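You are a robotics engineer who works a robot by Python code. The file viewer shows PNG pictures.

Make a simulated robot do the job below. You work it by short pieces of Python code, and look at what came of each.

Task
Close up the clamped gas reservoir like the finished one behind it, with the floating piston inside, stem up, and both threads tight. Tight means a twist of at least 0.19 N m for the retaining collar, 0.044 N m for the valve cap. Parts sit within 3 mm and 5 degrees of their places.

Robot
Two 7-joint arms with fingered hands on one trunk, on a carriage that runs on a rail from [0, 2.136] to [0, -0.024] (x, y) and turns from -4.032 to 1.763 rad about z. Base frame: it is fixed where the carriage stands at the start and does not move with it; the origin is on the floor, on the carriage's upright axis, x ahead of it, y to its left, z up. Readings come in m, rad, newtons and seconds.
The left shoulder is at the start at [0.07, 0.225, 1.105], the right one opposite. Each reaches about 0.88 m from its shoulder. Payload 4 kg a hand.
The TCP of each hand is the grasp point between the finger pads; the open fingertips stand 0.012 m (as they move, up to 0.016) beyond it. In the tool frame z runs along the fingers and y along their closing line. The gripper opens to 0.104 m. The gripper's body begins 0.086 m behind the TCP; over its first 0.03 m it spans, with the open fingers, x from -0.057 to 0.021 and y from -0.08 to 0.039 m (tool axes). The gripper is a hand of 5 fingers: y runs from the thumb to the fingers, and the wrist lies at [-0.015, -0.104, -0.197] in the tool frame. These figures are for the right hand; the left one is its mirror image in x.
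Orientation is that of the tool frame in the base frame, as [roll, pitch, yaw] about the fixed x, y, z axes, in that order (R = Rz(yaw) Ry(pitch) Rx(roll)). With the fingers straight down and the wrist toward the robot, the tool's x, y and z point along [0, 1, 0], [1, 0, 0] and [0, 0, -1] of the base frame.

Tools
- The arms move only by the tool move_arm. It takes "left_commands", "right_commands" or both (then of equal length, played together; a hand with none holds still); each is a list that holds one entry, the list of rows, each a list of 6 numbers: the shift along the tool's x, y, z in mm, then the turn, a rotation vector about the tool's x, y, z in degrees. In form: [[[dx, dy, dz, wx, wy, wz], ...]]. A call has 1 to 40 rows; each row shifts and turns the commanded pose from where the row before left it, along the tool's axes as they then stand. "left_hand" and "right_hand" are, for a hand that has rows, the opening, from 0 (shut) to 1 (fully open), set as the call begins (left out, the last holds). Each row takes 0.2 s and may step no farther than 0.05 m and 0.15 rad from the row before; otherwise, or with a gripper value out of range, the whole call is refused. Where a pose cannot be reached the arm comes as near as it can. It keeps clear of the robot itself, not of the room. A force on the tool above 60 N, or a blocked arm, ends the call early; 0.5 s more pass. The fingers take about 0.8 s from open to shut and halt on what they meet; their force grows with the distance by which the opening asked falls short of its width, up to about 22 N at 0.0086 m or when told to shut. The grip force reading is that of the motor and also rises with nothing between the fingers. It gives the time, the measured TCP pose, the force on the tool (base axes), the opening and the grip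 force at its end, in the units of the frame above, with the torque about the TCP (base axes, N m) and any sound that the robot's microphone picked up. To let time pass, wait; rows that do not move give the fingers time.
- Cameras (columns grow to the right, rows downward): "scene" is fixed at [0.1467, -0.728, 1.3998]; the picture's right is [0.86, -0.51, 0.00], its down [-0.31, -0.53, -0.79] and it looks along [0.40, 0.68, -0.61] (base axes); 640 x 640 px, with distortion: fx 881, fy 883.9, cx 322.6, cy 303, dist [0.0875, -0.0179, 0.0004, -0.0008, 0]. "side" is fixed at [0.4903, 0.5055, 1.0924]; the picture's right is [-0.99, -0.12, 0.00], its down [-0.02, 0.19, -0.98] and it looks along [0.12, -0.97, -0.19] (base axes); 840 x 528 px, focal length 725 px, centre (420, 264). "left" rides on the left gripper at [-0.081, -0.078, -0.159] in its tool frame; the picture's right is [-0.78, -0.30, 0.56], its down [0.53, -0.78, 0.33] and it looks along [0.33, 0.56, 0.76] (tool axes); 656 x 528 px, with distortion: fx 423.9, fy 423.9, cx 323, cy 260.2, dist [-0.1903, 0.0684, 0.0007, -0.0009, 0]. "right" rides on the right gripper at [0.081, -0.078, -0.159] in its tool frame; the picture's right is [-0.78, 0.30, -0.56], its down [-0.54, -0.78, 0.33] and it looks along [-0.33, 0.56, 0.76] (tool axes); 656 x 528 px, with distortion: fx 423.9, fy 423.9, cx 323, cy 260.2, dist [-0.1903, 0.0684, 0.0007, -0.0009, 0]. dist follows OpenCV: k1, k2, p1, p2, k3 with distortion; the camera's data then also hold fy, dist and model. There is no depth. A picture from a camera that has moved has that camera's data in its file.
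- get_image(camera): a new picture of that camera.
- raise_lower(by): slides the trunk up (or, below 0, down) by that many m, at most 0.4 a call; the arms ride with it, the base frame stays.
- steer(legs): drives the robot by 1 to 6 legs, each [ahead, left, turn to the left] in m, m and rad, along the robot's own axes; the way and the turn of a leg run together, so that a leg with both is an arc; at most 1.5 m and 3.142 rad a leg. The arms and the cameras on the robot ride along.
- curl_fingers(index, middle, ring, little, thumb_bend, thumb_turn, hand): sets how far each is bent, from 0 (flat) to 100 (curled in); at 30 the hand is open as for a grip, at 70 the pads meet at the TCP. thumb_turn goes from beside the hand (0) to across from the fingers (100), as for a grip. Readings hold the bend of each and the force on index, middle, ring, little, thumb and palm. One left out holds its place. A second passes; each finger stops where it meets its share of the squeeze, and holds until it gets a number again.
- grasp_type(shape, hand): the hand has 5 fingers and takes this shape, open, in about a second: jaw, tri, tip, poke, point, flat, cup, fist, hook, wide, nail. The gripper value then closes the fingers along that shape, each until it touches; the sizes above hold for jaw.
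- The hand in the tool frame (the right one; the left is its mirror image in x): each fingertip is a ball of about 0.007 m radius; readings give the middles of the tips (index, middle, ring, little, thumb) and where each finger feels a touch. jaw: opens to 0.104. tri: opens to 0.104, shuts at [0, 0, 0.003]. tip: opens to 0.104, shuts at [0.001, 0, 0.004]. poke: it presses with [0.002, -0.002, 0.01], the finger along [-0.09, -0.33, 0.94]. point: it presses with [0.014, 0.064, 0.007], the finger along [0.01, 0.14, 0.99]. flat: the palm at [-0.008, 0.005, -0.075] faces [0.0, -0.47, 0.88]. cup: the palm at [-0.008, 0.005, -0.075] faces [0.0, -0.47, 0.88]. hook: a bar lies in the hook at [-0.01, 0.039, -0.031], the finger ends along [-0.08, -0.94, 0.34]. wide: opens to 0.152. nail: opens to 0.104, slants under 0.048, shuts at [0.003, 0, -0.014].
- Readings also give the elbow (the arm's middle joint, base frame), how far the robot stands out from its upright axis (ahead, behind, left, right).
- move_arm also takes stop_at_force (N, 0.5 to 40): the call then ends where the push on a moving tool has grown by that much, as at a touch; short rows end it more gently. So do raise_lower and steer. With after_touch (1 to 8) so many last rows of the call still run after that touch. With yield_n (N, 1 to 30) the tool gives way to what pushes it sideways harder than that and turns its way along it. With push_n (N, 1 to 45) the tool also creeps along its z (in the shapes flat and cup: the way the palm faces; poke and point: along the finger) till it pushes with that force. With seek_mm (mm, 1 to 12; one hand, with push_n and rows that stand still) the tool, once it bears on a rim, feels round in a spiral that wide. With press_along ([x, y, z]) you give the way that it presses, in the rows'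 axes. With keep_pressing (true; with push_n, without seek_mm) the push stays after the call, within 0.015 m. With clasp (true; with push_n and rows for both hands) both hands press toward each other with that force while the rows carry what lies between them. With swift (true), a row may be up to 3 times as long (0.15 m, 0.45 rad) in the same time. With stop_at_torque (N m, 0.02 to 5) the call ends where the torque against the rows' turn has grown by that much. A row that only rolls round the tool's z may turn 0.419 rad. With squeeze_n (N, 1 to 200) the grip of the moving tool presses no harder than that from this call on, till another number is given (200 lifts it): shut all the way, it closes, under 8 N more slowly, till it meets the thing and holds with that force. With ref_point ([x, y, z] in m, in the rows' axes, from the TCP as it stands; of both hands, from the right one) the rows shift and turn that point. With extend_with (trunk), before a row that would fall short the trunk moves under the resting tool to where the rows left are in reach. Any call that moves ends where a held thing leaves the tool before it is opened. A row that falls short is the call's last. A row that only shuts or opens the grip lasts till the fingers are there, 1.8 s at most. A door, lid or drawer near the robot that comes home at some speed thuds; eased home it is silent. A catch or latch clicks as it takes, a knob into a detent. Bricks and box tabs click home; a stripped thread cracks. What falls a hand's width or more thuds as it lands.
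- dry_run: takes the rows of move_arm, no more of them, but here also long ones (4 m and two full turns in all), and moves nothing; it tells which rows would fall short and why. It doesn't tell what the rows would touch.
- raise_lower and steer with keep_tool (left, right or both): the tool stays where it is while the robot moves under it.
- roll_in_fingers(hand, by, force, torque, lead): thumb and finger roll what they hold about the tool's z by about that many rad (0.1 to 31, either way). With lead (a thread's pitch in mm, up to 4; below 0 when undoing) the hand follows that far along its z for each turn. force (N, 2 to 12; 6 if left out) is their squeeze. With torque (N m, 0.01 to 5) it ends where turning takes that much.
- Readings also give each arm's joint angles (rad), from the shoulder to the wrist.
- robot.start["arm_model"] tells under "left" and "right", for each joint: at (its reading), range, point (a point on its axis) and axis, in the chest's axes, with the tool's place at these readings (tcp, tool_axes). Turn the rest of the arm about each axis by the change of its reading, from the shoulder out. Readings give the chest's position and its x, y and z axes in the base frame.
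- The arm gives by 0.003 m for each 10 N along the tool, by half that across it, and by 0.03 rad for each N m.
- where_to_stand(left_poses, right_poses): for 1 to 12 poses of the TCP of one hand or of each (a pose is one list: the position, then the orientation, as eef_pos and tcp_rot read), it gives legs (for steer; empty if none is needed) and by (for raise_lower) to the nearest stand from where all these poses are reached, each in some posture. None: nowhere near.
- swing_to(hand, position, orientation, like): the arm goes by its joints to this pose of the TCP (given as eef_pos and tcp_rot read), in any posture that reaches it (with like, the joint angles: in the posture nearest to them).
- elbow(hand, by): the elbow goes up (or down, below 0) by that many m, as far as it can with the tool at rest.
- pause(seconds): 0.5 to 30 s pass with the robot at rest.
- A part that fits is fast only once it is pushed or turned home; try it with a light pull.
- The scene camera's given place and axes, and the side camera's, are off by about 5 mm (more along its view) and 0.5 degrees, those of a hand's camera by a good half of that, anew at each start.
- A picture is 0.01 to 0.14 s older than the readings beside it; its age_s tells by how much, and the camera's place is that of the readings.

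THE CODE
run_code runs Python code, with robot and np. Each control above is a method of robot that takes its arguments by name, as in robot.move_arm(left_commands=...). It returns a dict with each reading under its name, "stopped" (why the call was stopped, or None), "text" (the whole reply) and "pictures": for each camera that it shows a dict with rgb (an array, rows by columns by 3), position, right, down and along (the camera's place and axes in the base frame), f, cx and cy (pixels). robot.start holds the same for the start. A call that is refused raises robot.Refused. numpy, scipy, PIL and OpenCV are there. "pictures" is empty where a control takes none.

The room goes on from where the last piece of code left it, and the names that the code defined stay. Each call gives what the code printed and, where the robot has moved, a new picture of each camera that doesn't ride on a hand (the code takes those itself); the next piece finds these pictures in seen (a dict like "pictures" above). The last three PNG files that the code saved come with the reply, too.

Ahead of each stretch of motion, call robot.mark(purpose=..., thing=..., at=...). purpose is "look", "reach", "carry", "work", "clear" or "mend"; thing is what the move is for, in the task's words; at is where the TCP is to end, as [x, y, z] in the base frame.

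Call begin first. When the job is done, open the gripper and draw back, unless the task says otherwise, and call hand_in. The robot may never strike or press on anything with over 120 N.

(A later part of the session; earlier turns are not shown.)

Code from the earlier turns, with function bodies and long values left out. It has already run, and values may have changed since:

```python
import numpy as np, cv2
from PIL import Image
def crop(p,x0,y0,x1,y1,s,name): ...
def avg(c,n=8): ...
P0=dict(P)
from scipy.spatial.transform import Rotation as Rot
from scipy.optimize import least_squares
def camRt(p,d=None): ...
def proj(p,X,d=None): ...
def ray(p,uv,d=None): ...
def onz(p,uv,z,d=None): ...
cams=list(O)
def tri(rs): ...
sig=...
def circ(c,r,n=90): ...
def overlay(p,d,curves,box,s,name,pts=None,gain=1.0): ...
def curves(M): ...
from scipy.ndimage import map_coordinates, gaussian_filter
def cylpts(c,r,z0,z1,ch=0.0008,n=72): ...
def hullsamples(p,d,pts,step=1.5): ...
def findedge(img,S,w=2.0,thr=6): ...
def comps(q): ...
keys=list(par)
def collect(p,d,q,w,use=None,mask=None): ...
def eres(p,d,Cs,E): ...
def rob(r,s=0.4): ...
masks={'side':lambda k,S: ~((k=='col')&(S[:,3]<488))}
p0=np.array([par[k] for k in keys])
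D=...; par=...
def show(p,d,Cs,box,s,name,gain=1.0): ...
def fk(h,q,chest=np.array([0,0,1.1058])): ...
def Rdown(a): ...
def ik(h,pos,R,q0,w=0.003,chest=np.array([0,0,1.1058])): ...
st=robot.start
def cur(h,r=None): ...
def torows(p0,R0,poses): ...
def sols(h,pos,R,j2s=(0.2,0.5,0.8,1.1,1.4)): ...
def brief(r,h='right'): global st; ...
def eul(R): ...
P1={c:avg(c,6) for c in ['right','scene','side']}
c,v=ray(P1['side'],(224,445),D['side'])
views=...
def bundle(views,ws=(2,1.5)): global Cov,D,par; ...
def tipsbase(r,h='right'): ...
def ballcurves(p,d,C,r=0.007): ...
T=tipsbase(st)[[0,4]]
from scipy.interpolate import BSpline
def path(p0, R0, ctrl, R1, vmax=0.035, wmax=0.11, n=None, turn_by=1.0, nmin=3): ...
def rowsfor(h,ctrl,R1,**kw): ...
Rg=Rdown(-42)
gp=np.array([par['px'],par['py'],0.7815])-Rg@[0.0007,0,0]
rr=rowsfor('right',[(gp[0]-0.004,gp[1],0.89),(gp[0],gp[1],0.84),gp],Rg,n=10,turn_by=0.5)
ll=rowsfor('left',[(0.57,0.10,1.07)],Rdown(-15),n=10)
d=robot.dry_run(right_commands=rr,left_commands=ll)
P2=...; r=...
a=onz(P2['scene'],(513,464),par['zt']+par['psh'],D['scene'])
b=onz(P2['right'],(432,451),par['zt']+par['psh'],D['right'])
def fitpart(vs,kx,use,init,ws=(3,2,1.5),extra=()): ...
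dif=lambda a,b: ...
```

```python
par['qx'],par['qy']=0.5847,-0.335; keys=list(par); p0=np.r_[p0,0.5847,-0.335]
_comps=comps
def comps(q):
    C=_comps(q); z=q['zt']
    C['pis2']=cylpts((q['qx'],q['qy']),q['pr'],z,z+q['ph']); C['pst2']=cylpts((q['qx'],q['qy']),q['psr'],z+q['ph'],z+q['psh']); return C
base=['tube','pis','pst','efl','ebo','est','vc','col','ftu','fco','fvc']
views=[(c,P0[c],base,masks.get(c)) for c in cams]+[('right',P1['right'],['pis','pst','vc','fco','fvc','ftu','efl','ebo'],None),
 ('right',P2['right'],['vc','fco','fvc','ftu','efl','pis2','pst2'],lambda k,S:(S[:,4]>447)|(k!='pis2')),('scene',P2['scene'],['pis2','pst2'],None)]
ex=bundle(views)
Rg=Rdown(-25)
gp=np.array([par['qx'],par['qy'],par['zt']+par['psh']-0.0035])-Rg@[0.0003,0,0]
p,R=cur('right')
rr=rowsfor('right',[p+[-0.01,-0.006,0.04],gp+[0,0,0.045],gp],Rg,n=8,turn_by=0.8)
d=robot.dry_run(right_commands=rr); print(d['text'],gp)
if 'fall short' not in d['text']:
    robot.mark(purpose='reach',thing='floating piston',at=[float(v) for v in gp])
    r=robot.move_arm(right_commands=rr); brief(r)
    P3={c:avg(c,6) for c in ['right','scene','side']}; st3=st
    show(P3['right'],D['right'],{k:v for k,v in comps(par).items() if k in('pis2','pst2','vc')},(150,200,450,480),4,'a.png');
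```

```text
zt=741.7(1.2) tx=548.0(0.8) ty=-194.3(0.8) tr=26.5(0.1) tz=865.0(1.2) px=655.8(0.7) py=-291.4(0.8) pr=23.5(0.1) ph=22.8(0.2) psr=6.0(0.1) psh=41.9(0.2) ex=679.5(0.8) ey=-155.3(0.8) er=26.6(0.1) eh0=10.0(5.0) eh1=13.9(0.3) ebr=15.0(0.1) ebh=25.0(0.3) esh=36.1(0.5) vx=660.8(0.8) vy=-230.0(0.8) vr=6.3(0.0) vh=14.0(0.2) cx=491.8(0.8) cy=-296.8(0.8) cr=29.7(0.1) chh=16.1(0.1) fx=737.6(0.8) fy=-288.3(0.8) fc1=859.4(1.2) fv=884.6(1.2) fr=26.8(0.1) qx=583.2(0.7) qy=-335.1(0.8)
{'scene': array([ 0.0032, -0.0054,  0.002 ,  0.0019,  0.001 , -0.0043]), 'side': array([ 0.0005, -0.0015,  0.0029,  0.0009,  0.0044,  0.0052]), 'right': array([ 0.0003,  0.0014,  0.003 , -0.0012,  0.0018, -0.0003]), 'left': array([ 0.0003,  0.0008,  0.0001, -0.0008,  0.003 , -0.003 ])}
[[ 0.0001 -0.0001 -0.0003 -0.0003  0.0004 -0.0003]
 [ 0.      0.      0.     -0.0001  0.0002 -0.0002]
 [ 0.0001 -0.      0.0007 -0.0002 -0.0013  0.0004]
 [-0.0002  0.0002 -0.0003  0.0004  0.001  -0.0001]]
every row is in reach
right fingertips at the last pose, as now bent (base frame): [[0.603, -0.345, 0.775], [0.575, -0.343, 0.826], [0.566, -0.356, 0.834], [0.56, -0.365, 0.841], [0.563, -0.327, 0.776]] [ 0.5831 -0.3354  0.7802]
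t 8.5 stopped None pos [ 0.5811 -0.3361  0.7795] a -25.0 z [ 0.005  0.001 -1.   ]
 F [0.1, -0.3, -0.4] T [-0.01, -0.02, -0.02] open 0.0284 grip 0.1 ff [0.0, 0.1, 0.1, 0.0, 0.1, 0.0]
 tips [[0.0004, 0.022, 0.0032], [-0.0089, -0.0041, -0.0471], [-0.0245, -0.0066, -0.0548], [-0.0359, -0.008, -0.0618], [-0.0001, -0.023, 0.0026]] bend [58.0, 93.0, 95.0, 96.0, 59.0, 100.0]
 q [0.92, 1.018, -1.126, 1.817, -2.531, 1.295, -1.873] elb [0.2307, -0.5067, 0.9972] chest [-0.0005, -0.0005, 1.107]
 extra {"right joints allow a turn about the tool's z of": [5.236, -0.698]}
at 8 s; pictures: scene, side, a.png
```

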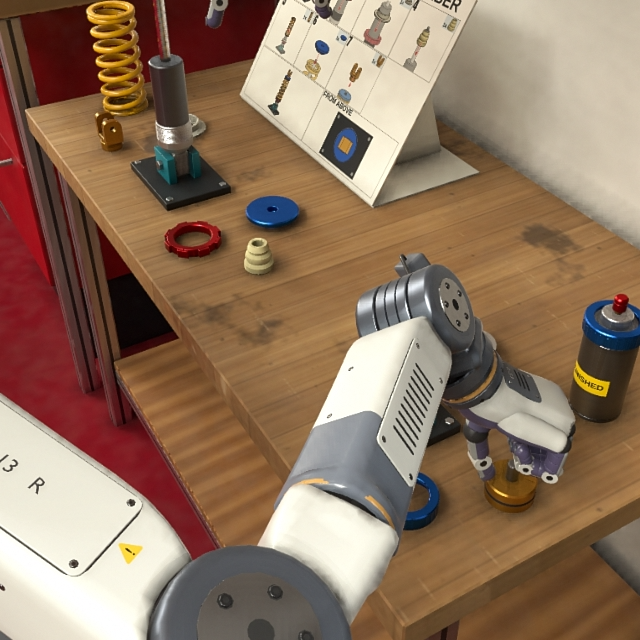

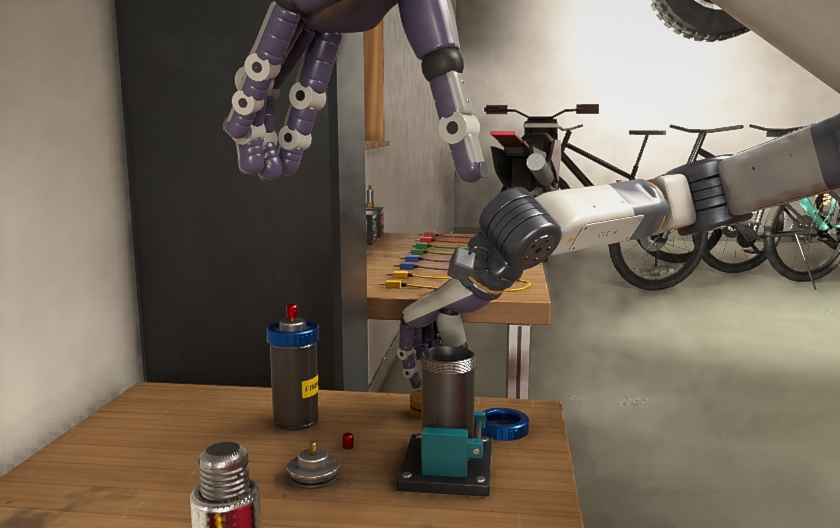

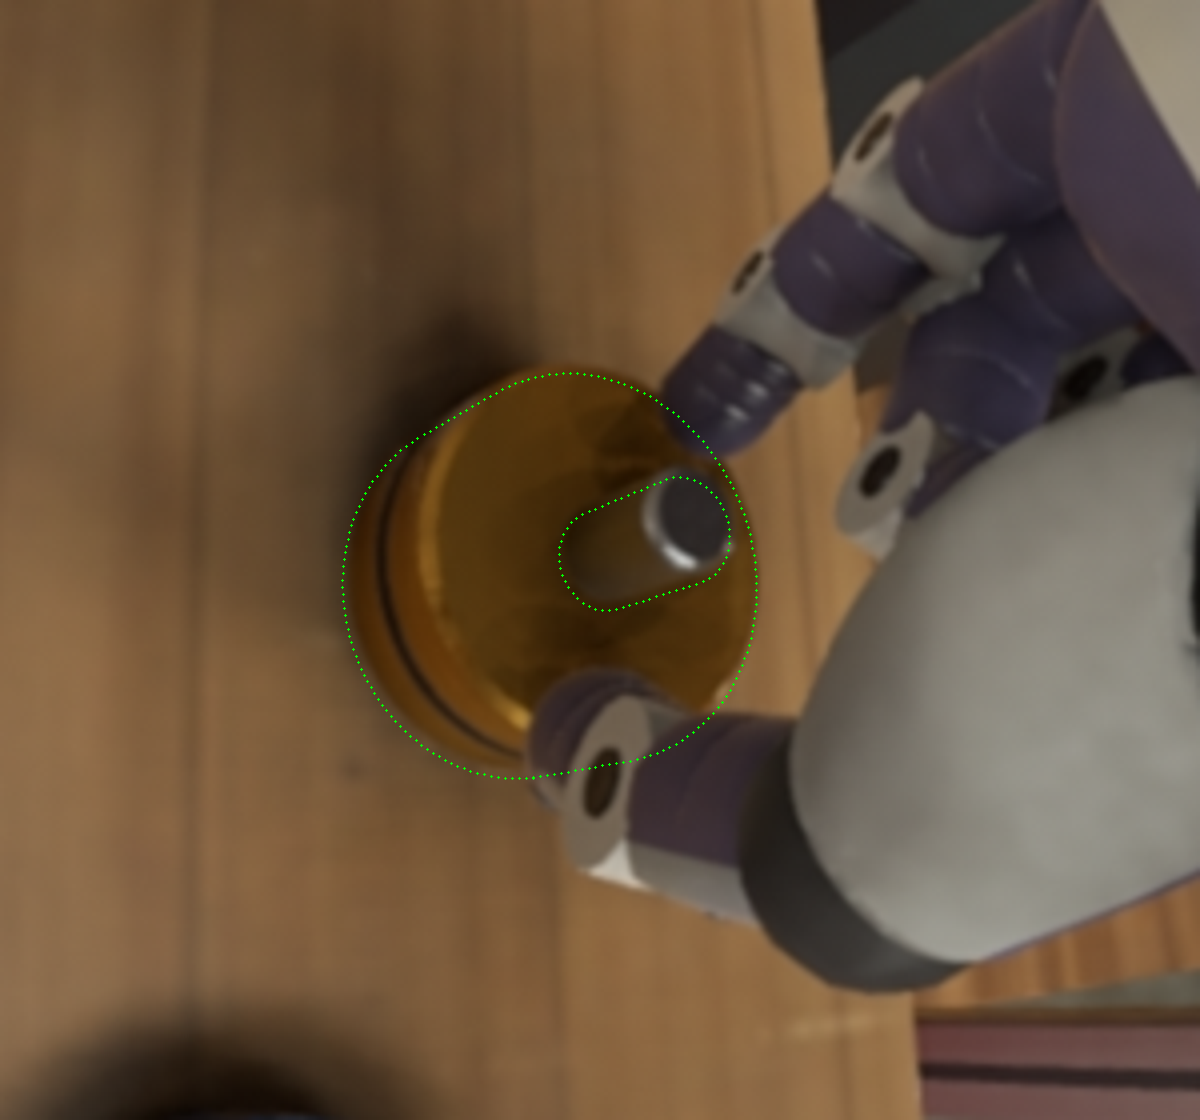

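```python
views.append(('right',P3['right'],['pis2','pst2','vc'],lambda k,S:(k!='pis2')|(S[:,3]<275)|((S[:,4]<300))))
ex=bundle(views)
p,R=cur('right'); print('stem top in tool',R.T@(np.array([par['qx'],par['qy'],par['zt']+par['psh']])-p))
x=fitpart([(P3['right'],D['right'],views[-1][3])],['qx','qy'],['pis2','pst2'],[par['qx'],par['qy']]); print(x,R.T@(np.r_[x,par['zt']+par['psh']]-p))
T=tipsbase(st)[[0,4]]
overlay(P3['right'],D['right'],ballcurves(P3['right'],D['right'],T)+[circ((*x,par['zt']+par['psh']),0.0055,30)],(260,260,380,420),7,'a.png',gain=1.8)
overlay(P3['scene'],D['scene'],ballcurves(P3['scene'],D['scene'],T)+[circ((*x,par['zt']+par['psh']),0.0055,30)],(450,420,570,520),8,'b.png',gain=1.8);
```

```text
zt=741.4(1.2) tx=548.3(0.8) ty=-193.8(0.8) tr=26.5(0.1) tz=864.8(1.1) px=656.2(0.7) py=-290.9(0.8) pr=23.5(0.1) ph=22.7(0.2) psr=6.0(0.0) psh=42.0(0.2) ex=679.9(0.8) ey=-154.6(0.8) er=26.7(0.1) eh0=10.0(5.0) eh1=13.9(0.3) ebr=14.9(0.1) ebh=25.0(0.3) esh=36.1(0.5) vx=661.2(0.8) vy=-229.5(0.8) vr=6.4(0.0) vh=13.7(0.2) cx=492.1(0.8) cy=-296.4(0.8) cr=29.7(0.1) chh=16.1(0.1) fx=738.2(0.7) fy=-287.8(0.8) fc1=859.2(1.2) fv=884.0(1.2) fr=26.8(0.1) qx=583.8(0.7) qy=-334.6(0.7)
{'scene': array([ 0.0034, -0.0061,  0.0018,  0.0025,  0.0014, -0.0039]), 'side': array([ 0.0005, -0.0012,  0.0015,  0.0008,  0.005 ,  0.0054]), 'right': array([-0.0004,  0.0016,  0.0024, -0.0024,  0.0013, -0.0004]), 'left': array([-0.0003,  0.001 ,  0.0003, -0.0005,  0.0032, -0.0024])}
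[[ 0.0002 -0.0001 -0.0002 -0.0001 -0.0001 -0.0003]
 [-0.      0.      0.     -0.      0.0002 -0.0002]
 [ 0.0002 -0.0002  0.0008 -0.0004 -0.0015  0.0004]
 [-0.0002  0.      0.0001 -0.      0.0011  0.0001]
 [-0.0001  0.0003 -0.0007  0.0004  0.0006 -0.0002]]
stem top in tool [ 0.0025  0.0018 -0.0038]
[ 0.5844 -0.3351] [ 0.0023  0.0025 -0.0038]
at 8 s; pictures: a.png, b.png
```

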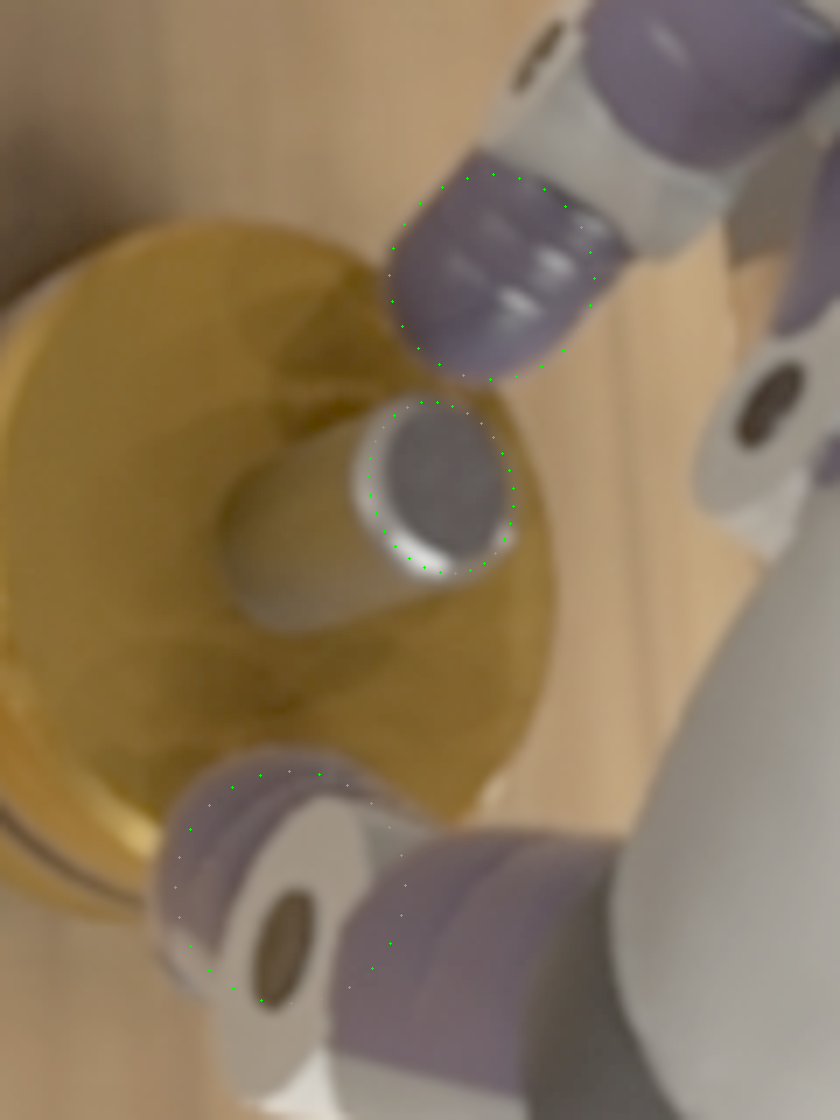

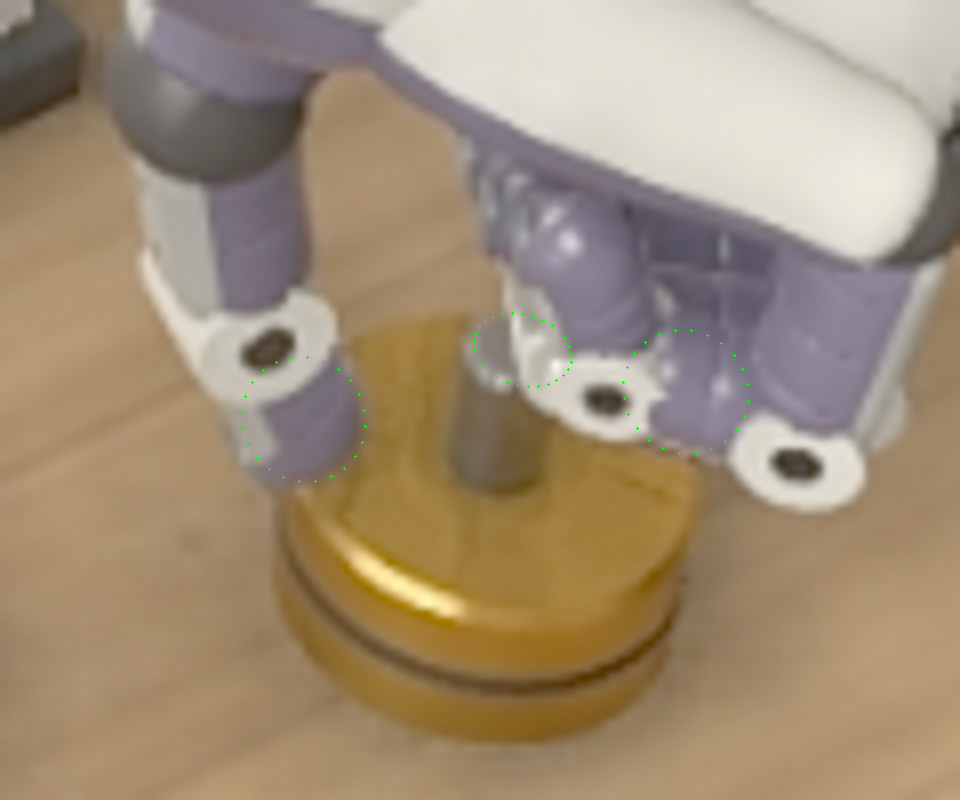

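```python
Z=[0,0,0,0,0,0]
r=robot.move_arm(right_commands=[[[2.2,2.3,0,0,0,0]]],right_hand=0.2); brief(r)
r=robot.move_arm(right_commands=[[Z]],right_hand=0.0,squeeze_n=12); brief(r)
P4={c:avg(c,4) for c in ['right']}; st4=st
overlay(P4['right'],D['right'],ballcurves(P4['right'],D['right'],tipsbase(st)[[0,4]]),(220,260,400,420),6,'a.png',gain=1.8);
```

```text
t 9.1 stopped None pos [ 0.5864 -0.3354  0.7789] a -25.0 z [ 0.004  0.002 -1.   ]
 F [-0.2, -0.4, 0.8] T [0.01, -0.04, 0.03] open 0.022 grip 0.1 ff [0.0, 0.0, 0.1, 0.0, 0.0, 0.0]
 tips [[0.0011, 0.0141, 0.0032], [-0.0091, -0.0036, -0.0487], [-0.0256, -0.0063, -0.0553], [-0.0359, -0.008, -0.0618], [-0.0002, -0.0157, 0.0022]] bend [65.0, 93.0, 95.0, 97.0, 62.0, 100.0]
 q [0.925, 1.007, -1.126, 1.803, -2.531, 1.295, -1.878] elb [0.2312, -0.5039, 0.9939] chest [-0.0004, -0.0004, 1.107]
 extra {"right joints allow a turn about the tool's z of": [5.236, -0.698]}
t 10.6 stopped None pos [ 0.5864 -0.3352  0.7789] a -25.0 z [ 0.006  0.002 -1.   ]
 F [0.1, -0.2, -0.9] T [0.01, -0.01, 0.0] open 0.0085 grip 11.8 ff [10.6, 0.1, 0.0, 0.0, 10.7, 0.0]
 tips [[0.002, 0.0098, 0.0044], [-0.0086, -0.0041, -0.0535], [-0.0253, -0.0076, -0.0617], [-0.0367, -0.0071, -0.0673], [0.0001, -0.011, 0.0019]] bend [67.0, 97.0, 99.0, 100.0, 66.0, 100.0]
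 q [0.925, 1.007, -1.126, 1.803, -2.531, 1.295, -1.876] elb [0.2312, -0.5039, 0.9939] chest [-0.0003, -0.0004, 1.107]
 extra {'left_mean force': [-0.24, 0.18, 0.01], 'right_mean force': [0.32, 0.15, 0.25], 'right_touch': [[-0.0006, 0.0061, 0.0044], None, None, None, [0.0, -0.0054, 0.0011]], "right joints allow a turn about the tool's z of": [5.236, -0.698]}
at 11 s; pictures: scene, side, a.png
```

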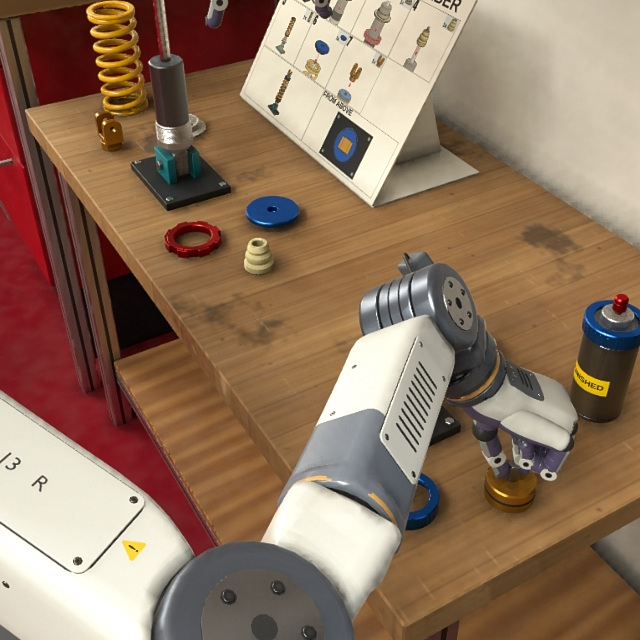

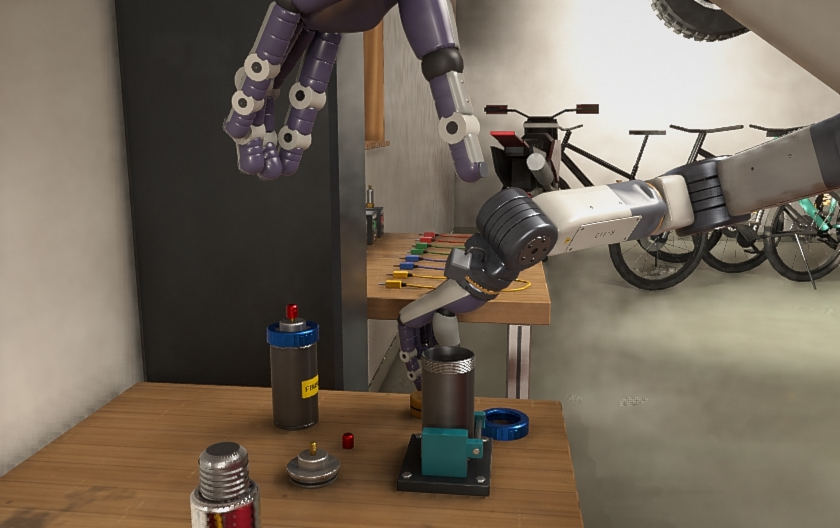

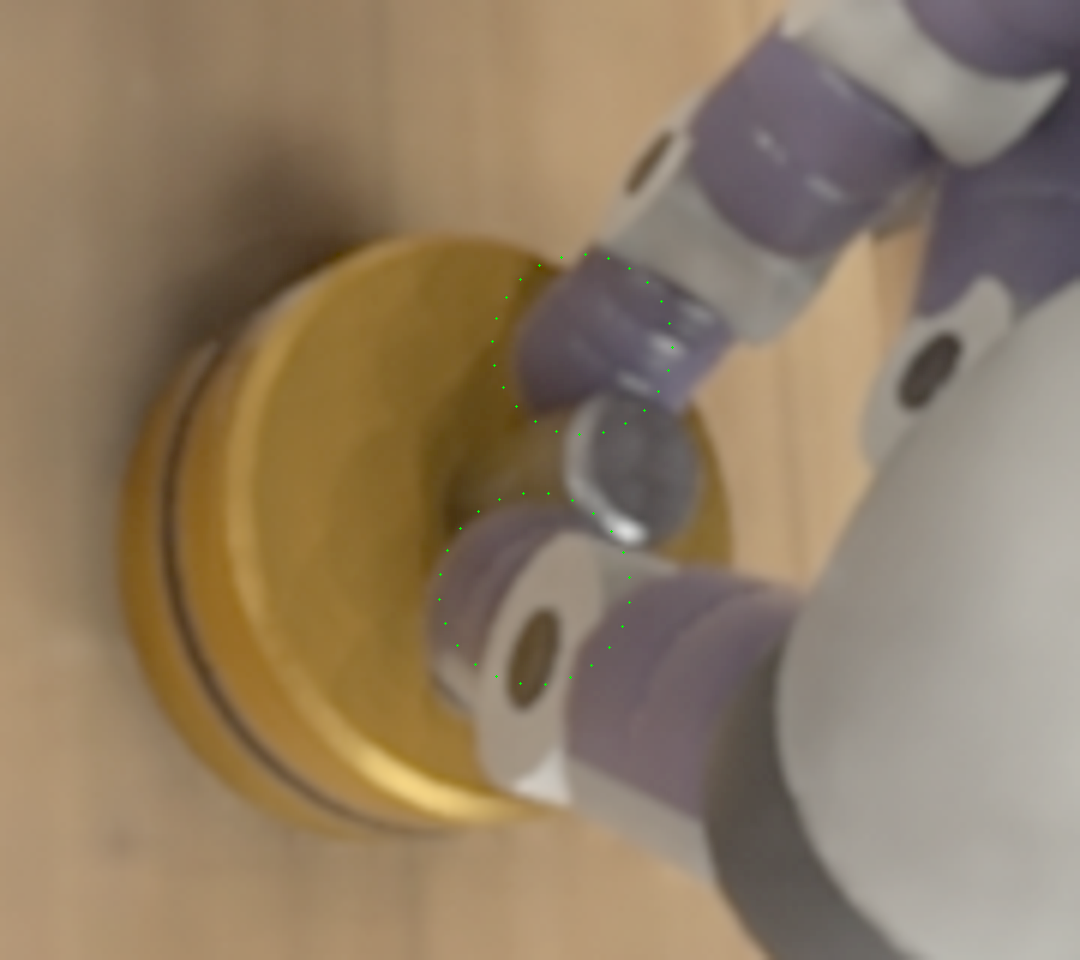

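```python
CMD=[np.array([0.5860,-0.3350,0.7791]),Rdown(-25)]
def go(ctrl,R1,hand=None,dry=True,mk=None,opts={},**kw):
    poses=path(CMD[0],CMD[1],ctrl,R1,**kw); rr=torows(CMD[0],CMD[1],poses)
    if dry:
        d=robot.dry_run(right_commands=rr)
        if 'fall short' in d['text']: print(d['text']); raise Exception('reach')
    if mk: robot.mark(purpose=mk[0],thing=mk[1],at=[round(float(v),4) for v in (mk[2] if len(mk)>2 else ctrl[-1])])
    a=dict(opts)
    if hand is not None: a['right_hand']=hand
    r=robot.move_arm(right_commands=rr,**a)
    if r['stopped'] or 'push_n' in a: CMD[:]=cur('right',r)
    else: CMD[:]=poses[-1]
    brief(r); return r
TU=np.array([par['tx'],par['ty'],par['tz']])
Rg=Rdown(-20); p=CMD[0]
tgt=TU+[0,0,0.0375+0.008]
r=go([p+[0,0,0.10],(0.572,-0.29,0.935),tgt+[0,-0.005,0.02],tgt],Rg,mk=('carry','floating piston',TU+[0,0,-0.003]),vmax=0.03)
P5={c:avg(c,6) for c in ['right','scene','side']}; st5=st
crop(P5['right'],150,200,450,480,4,'a.png'); crop(P5['side'],390,260,510,390,8,'b.png'); crop(P5['scene'],340,220,480,370,7,'c.png')
```

```text
t 13.7 stopped None pos [ 0.5475 -0.1939  0.911 ] a -19.9 z [ 0.002 -0.001 -1.   ]
 F [0.7, -0.2, -0.7] T [-0.02, -0.01, 0.01] open 0.0072 grip 12.1 ff [10.9, 0.1, 0.1, 0.0, 10.7, 0.0]
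 tips [[0.002, 0.0098, 0.0044], [-0.0079, -0.0035, -0.0573], [-0.0259, -0.0041, -0.0659], [-0.0373, -0.0051, -0.0706], [0.001, -0.0102, 0.0028]] bend [67.0, 100.0, 100.0, 100.0, 67.0, 100.0]
 q [1.187, 0.773, -1.096, 2.049, -2.395, 1.784, -1.782] elb [0.3093, -0.4538, 1.0154] chest [-0.0007, -0.0007, 1.1044]
 extra {'right_touch': [[0.0001, 0.0059, 0.004], None, None, None, [-0.0001, -0.0058, 0.0027]], "right joints allow a turn about the tool's z of": [5.061, -1.047]}
at 14 s; pictures: scene, side, a.png, b.png, c.png
```

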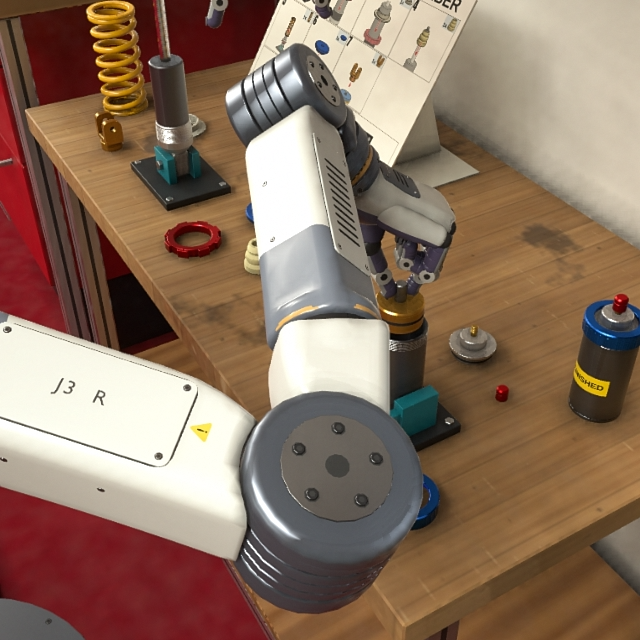

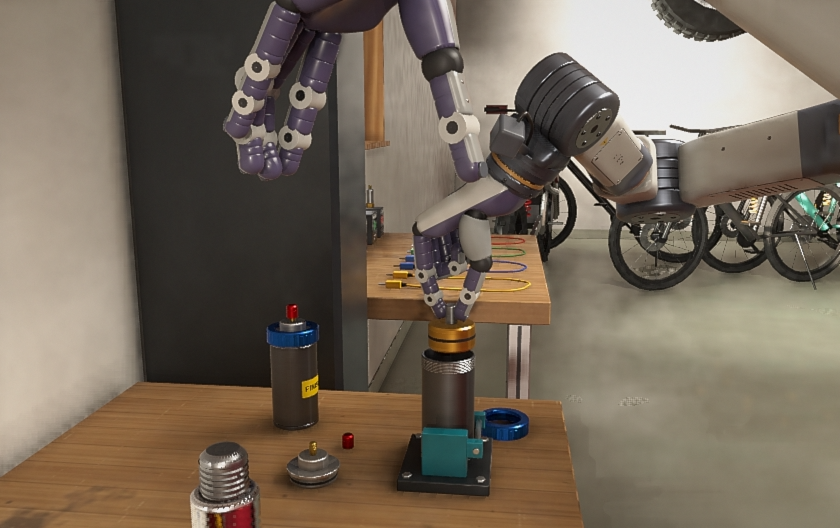

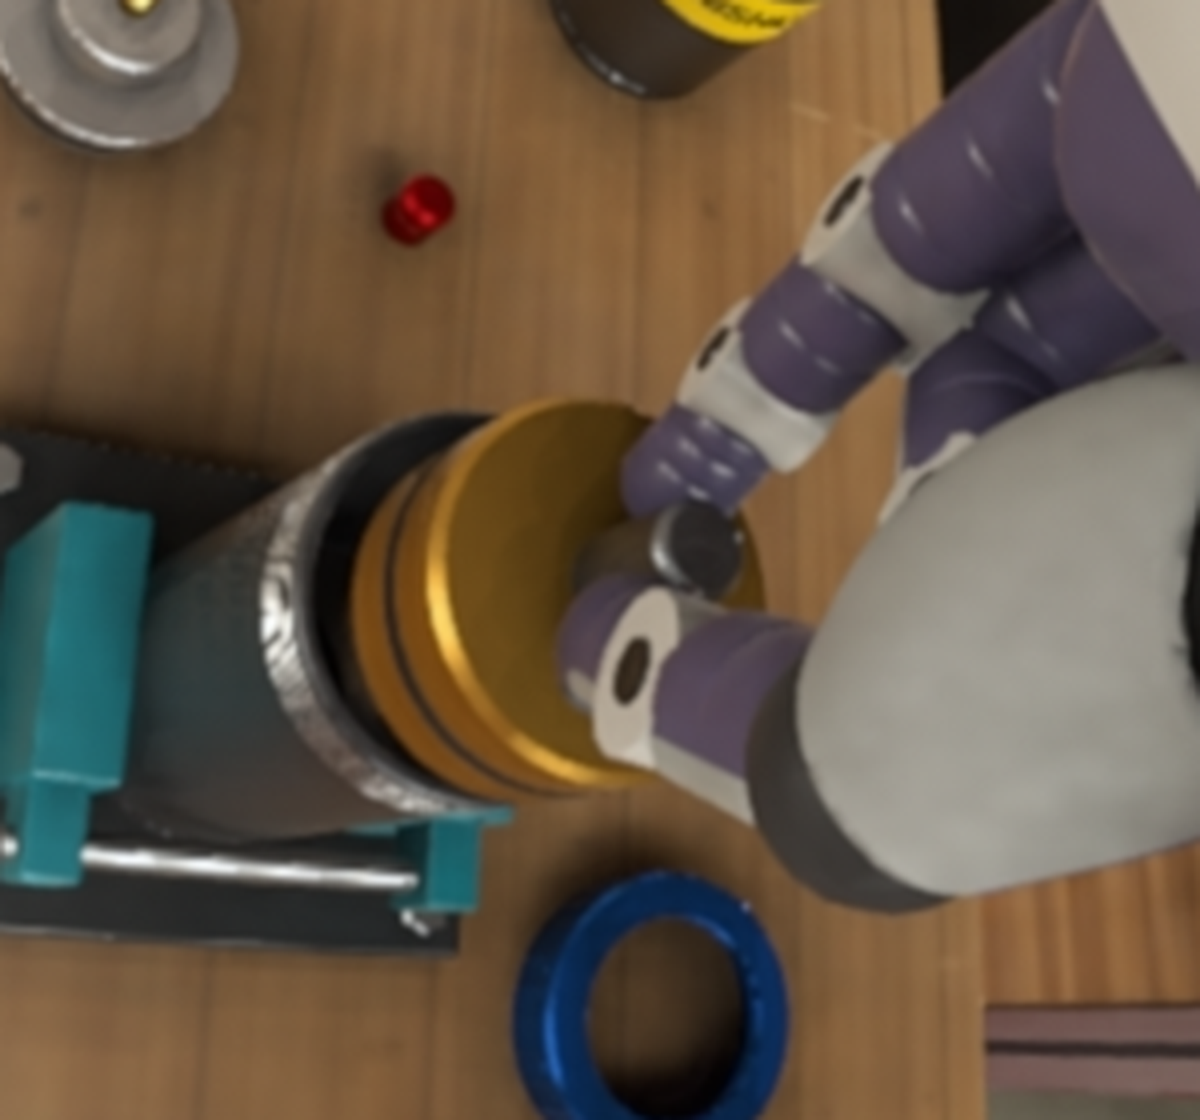

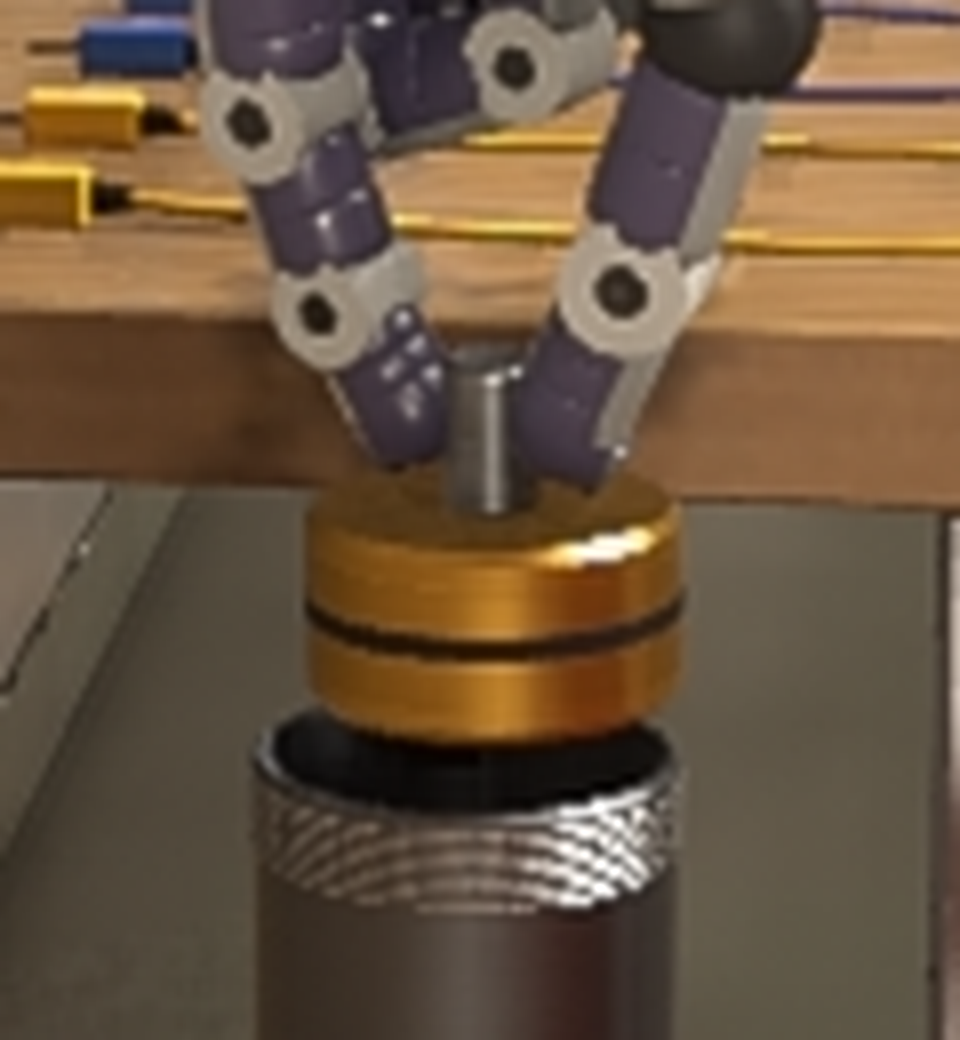

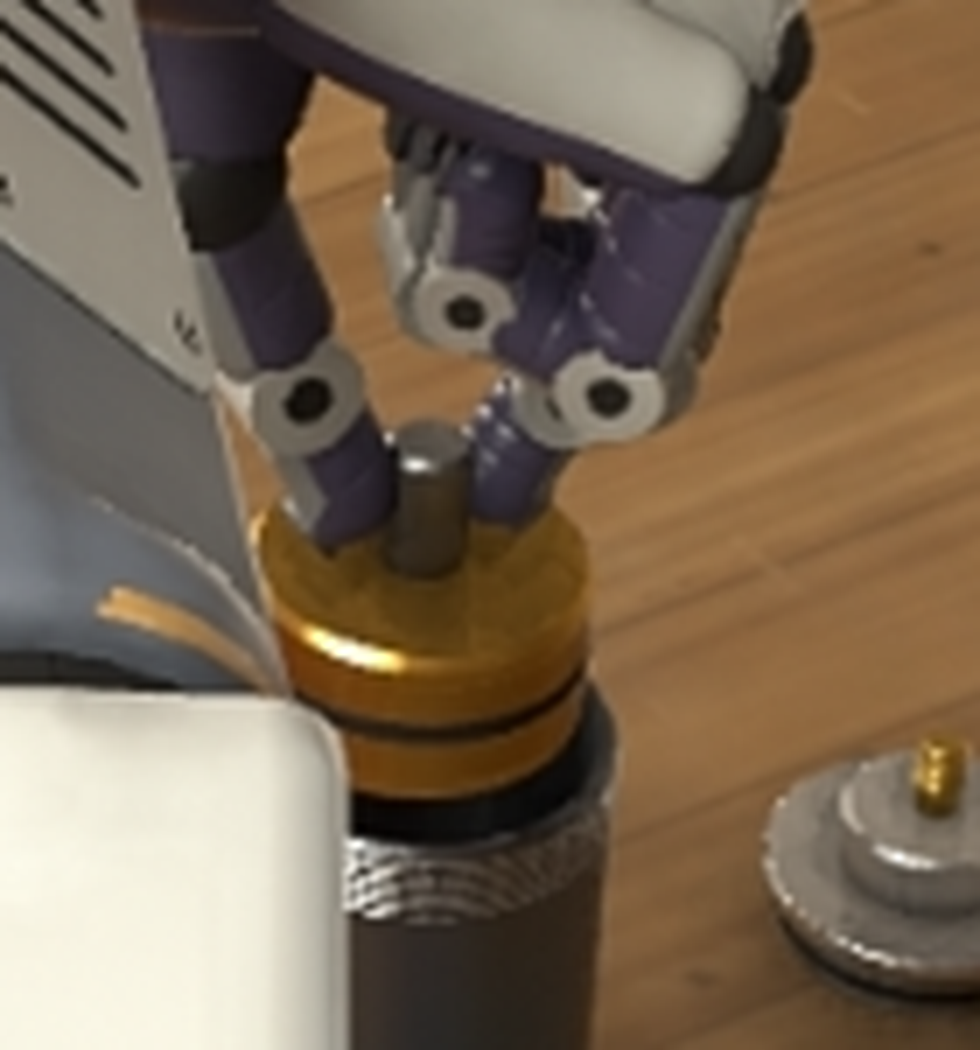

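```python
def posed(cyls,x):
    Rm=Rot.from_rotvec([x[3],x[4],0]).as_matrix()
    return {k:cylpts((0,0),*c)@Rm.T+x[:3] for k,c in cyls.items()}
def collect2(p,d,Cs,w,mask=None,thr=6):
    img=gaussian_filter(p['rgb'].astype(float),(0.5,0.5,0)); out={}
    for k,v in Cs.items():
        S,_=hullsamples(p,d,v,step=1.0); off,ok,g=findedge(img,S,w,thr)
        if mask is not None: ok&=mask(k,S)
        S=S[ok].copy(); S[:,3:5]+=S[:,5:7]*off[ok,None]
        if len(S): out[k]=S
    return out
def fitheld(vs,cyls,x0,ws=(4,3,2,1.5,1.5),tiltsig=0.1,fixz=False):
    x=np.array(x0,float)
    for w in ws:
        E=[collect2(p,d,posed(cyls,x),w,m) for p,d,m in vs]
        def res(x):
            Cs=posed(cyls,x); return np.concatenate([0.5*rob(eres(p,d,Cs,e)) for (p,d,m),e in zip(vs,E)]+[x[3:]/tiltsig,[(x[2]-x0[2])/(1e-5 if fixz else 1)]])
        s=least_squares(res,x,x_scale=[.001]*3+[.02]*2); x=s.x
    sd=np.sqrt(np.diag(np.linalg.inv(s.jac.T@s.jac)))
    print('pos',x[:3],'-TU mm',((x[:3]-TU)*1000).round(2),'tilt rx,ry deg',np.degrees(x[3:]).round(2),'sd',(sd[:3]*1000).round(2),np.degrees(sd[3:]).round(2))
    return x
def viewfix(p,d,use,mask=None,ws=(3,2,1.5)):
    # small per-picture pose correction from the fixed things in view
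    e=np.zeros(6); Cs=comps(par)
    for w in ws:
        E=collect(p,d+e,par,w,use=use,mask=mask)
        s=least_squares(lambda e:np.r_[0.5*rob(eres(p,d+e,Cs,E)),e/np.array([.0006]*3+[.0015]*3)],e,x_scale=0.001); e=s.x
    print('viewfix',e); return d+e
mt=lambda k,S:(k!='tube')|(S[:,3]<262)
d5=viewfix(P5['right'],D['right'],['tube','vc','efl','ebo','ftu','fco','fvc','col'],mt)
PIS={'body':(par['pr'],0,par['ph']),'stem':(par['psr'],par['ph'],par['psh'])}
vs=[(P5['side'],D['side'],lambda k,S:((k=='body')&(S[:,4]>320))|((k=='stem')&(S[:,4]<322))),
    (P5['scene'],D['scene'],lambda k,S:((k=='body')&(S[:,3]>392)&((S[:,4]>296)))|((k=='stem')&(S[:,4]<300))),
    (P5['right'],d5,lambda k,S:((k=='body')&(S[:,3]<305))|((k=='stem')&(S[:,3]>318)))]
xp=fitheld(vs,PIS,[*(TU+[-0.003,0,0.008]),0,0])
def tubeC(): return {'tube':comps(par)['tube']}
show(P5['right'],d5,{**posed(PIS,xp),**tubeC()},(150,260,400,440),5,'a.png',1.3)
a=show(P5['side'],D['side'],{**posed(PIS,xp),**tubeC()},(410,290,490,380),8,None,1.3); b=show(P5['scene'],D['scene'],{**posed(PIS,xp),**tubeC()},(365,270,445,360),8,None,1.3)
Image.fromarray(np.hstack([a,b])).save('b.png')
```

```text
viewfix [ 0.001   0.0008  0.0009  0.0031 -0.0002  0.0043]
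pos [ 0.5446 -0.1946  0.8732] -TU mm [-3.63 -0.82  8.48] tilt rx,ry deg [0.56 2.04] sd [0.08 0.08 0.1 ] [0.24 0.21]
at 14 s; pictures: a.png, b.png
```

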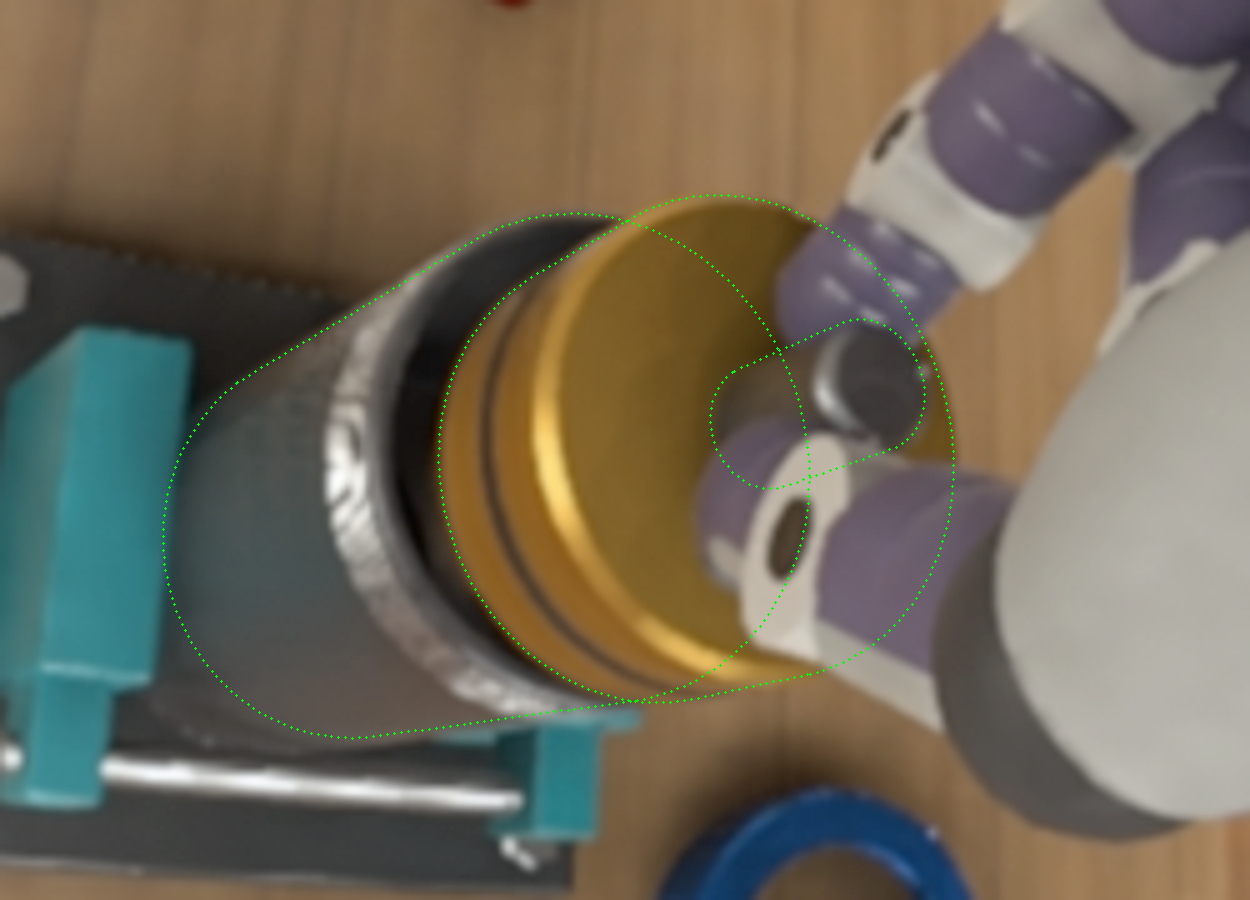

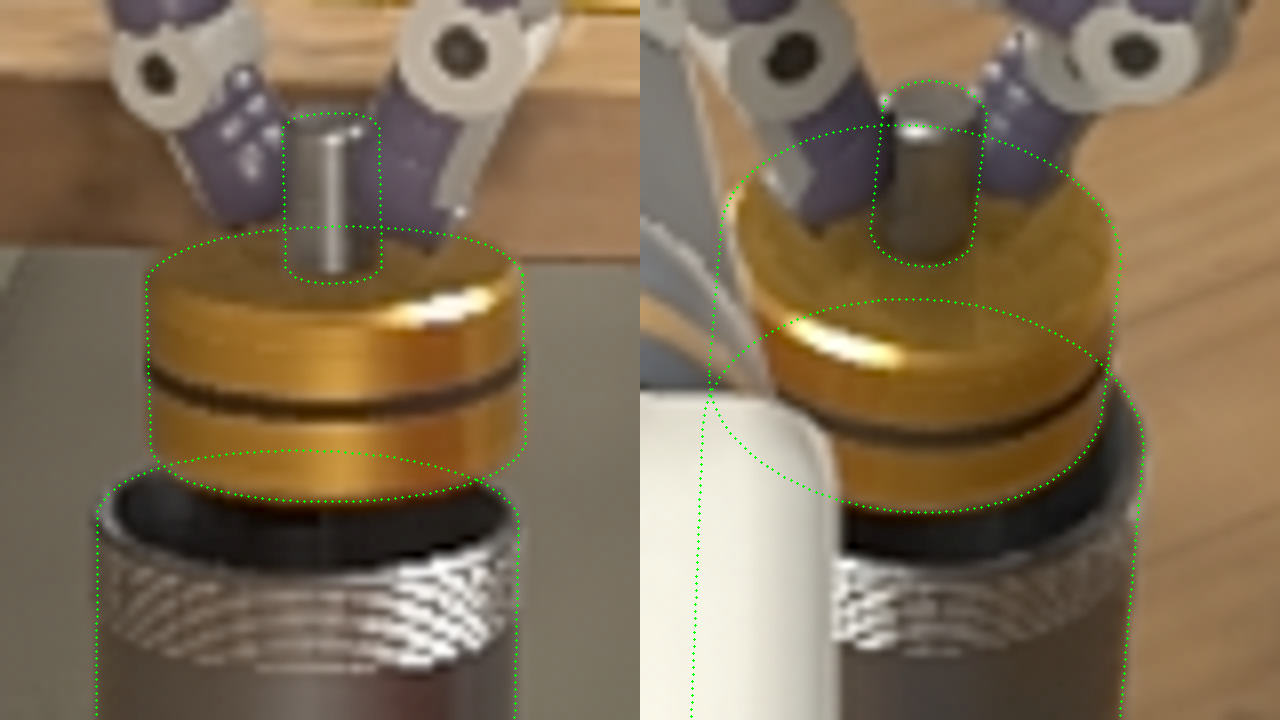

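```python
def corrected(x,goal,usecmd=True,k=1.0):
    dR=Rot.from_rotvec([-k*x[3],-k*x[4],0]).as_matrix()
    pm,Rm=cur('right')
    p=0.5*(CMD[0]+pm) if usecmd else pm
    return goal+dR@(p-x[:3]), dR@CMD[1]
pt,Rt=corrected(xp,TU+[0,0,0.002])
r=go([pt+[0,0,0.003],pt],Rt,nmin=3)
P6={c:avg(c,6) for c in ['right','scene','side']}; st6=st
d6=viewfix(P6['right'],D['right'],['tube','vc','efl','ebo','ftu','fco','fvc','col'],mt)
vs=[(P6['side'],D['side'],lambda k,S:((k=='body')&(S[:,4]>326))|((k=='stem')&(S[:,4]<328))),
    (P6['scene'],D['scene'],lambda k,S:((k=='body')&(S[:,3]>392)&((S[:,4]>300)))|((k=='stem')&(S[:,4]<304))),
    (P6['right'],d6,lambda k,S:((k=='body')&(S[:,3]<305))|((k=='stem')&(S[:,3]>318)))]
xp=fitheld(vs,PIS,[*(TU+[0,0,0.002]),0,0])
show(P6['right'],d6,{**posed(PIS,xp),**tubeC()},(150,260,400,440),5,'a.png',1.3)
a=show(P6['side'],D['side'],{**posed(PIS,xp),**tubeC()},(410,290,490,380),8,None,1.3); b=show(P6['scene'],D['scene'],{**posed(PIS,xp),**tubeC()},(365,270,445,360),8,None,1.3)
Image.fromarray(np.hstack([a,b])).save('b.png')
```

```text
t 14.6 stopped None pos [ 0.5475 -0.1925  0.905 ] a -19.8 z [ 0.032 -0.008 -0.999]
 F [0.2, -0.2, -0.5] T [0.02, 0.01, -0.01] open 0.0077 grip 12.0 ff [10.5, 0.0, 0.0, 0.1, 10.7, 0.0]
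 tips [[0.002, 0.0098, 0.0044], [-0.0079, -0.0035, -0.0573], [-0.0259, -0.0041, -0.0659], [-0.0373, -0.0051, -0.0706], [0.001, -0.0102, 0.0028]] bend [67.0, 100.0, 100.0, 100.0, 67.0, 100.0]
 q [1.173, 0.777, -1.115, 2.065, -2.44, 1.768, -1.765] elb [0.3105, -0.4494, 1.0122] chest [-0.0006, -0.0006, 1.1044]
 extra {'right_touch': [[-0.0004, 0.006, 0.0042], None, None, None, [0.0004, -0.0064, 0.0035]], "right joints allow a turn about the tool's z of": [5.061, -1.047]}
viewfix [ 0.0012  0.0007 -0.0011  0.0026 -0.0003  0.004 ]
pos [ 0.5468 -0.194   0.8669] -TU mm [-1.47 -0.23  2.1 ] tilt rx,ry deg [-0.12  0.73] sd [0.07 0.08 0.1 ] [0.25 0.23]
at 15 s; pictures: scene, side, a.png, b.png
```

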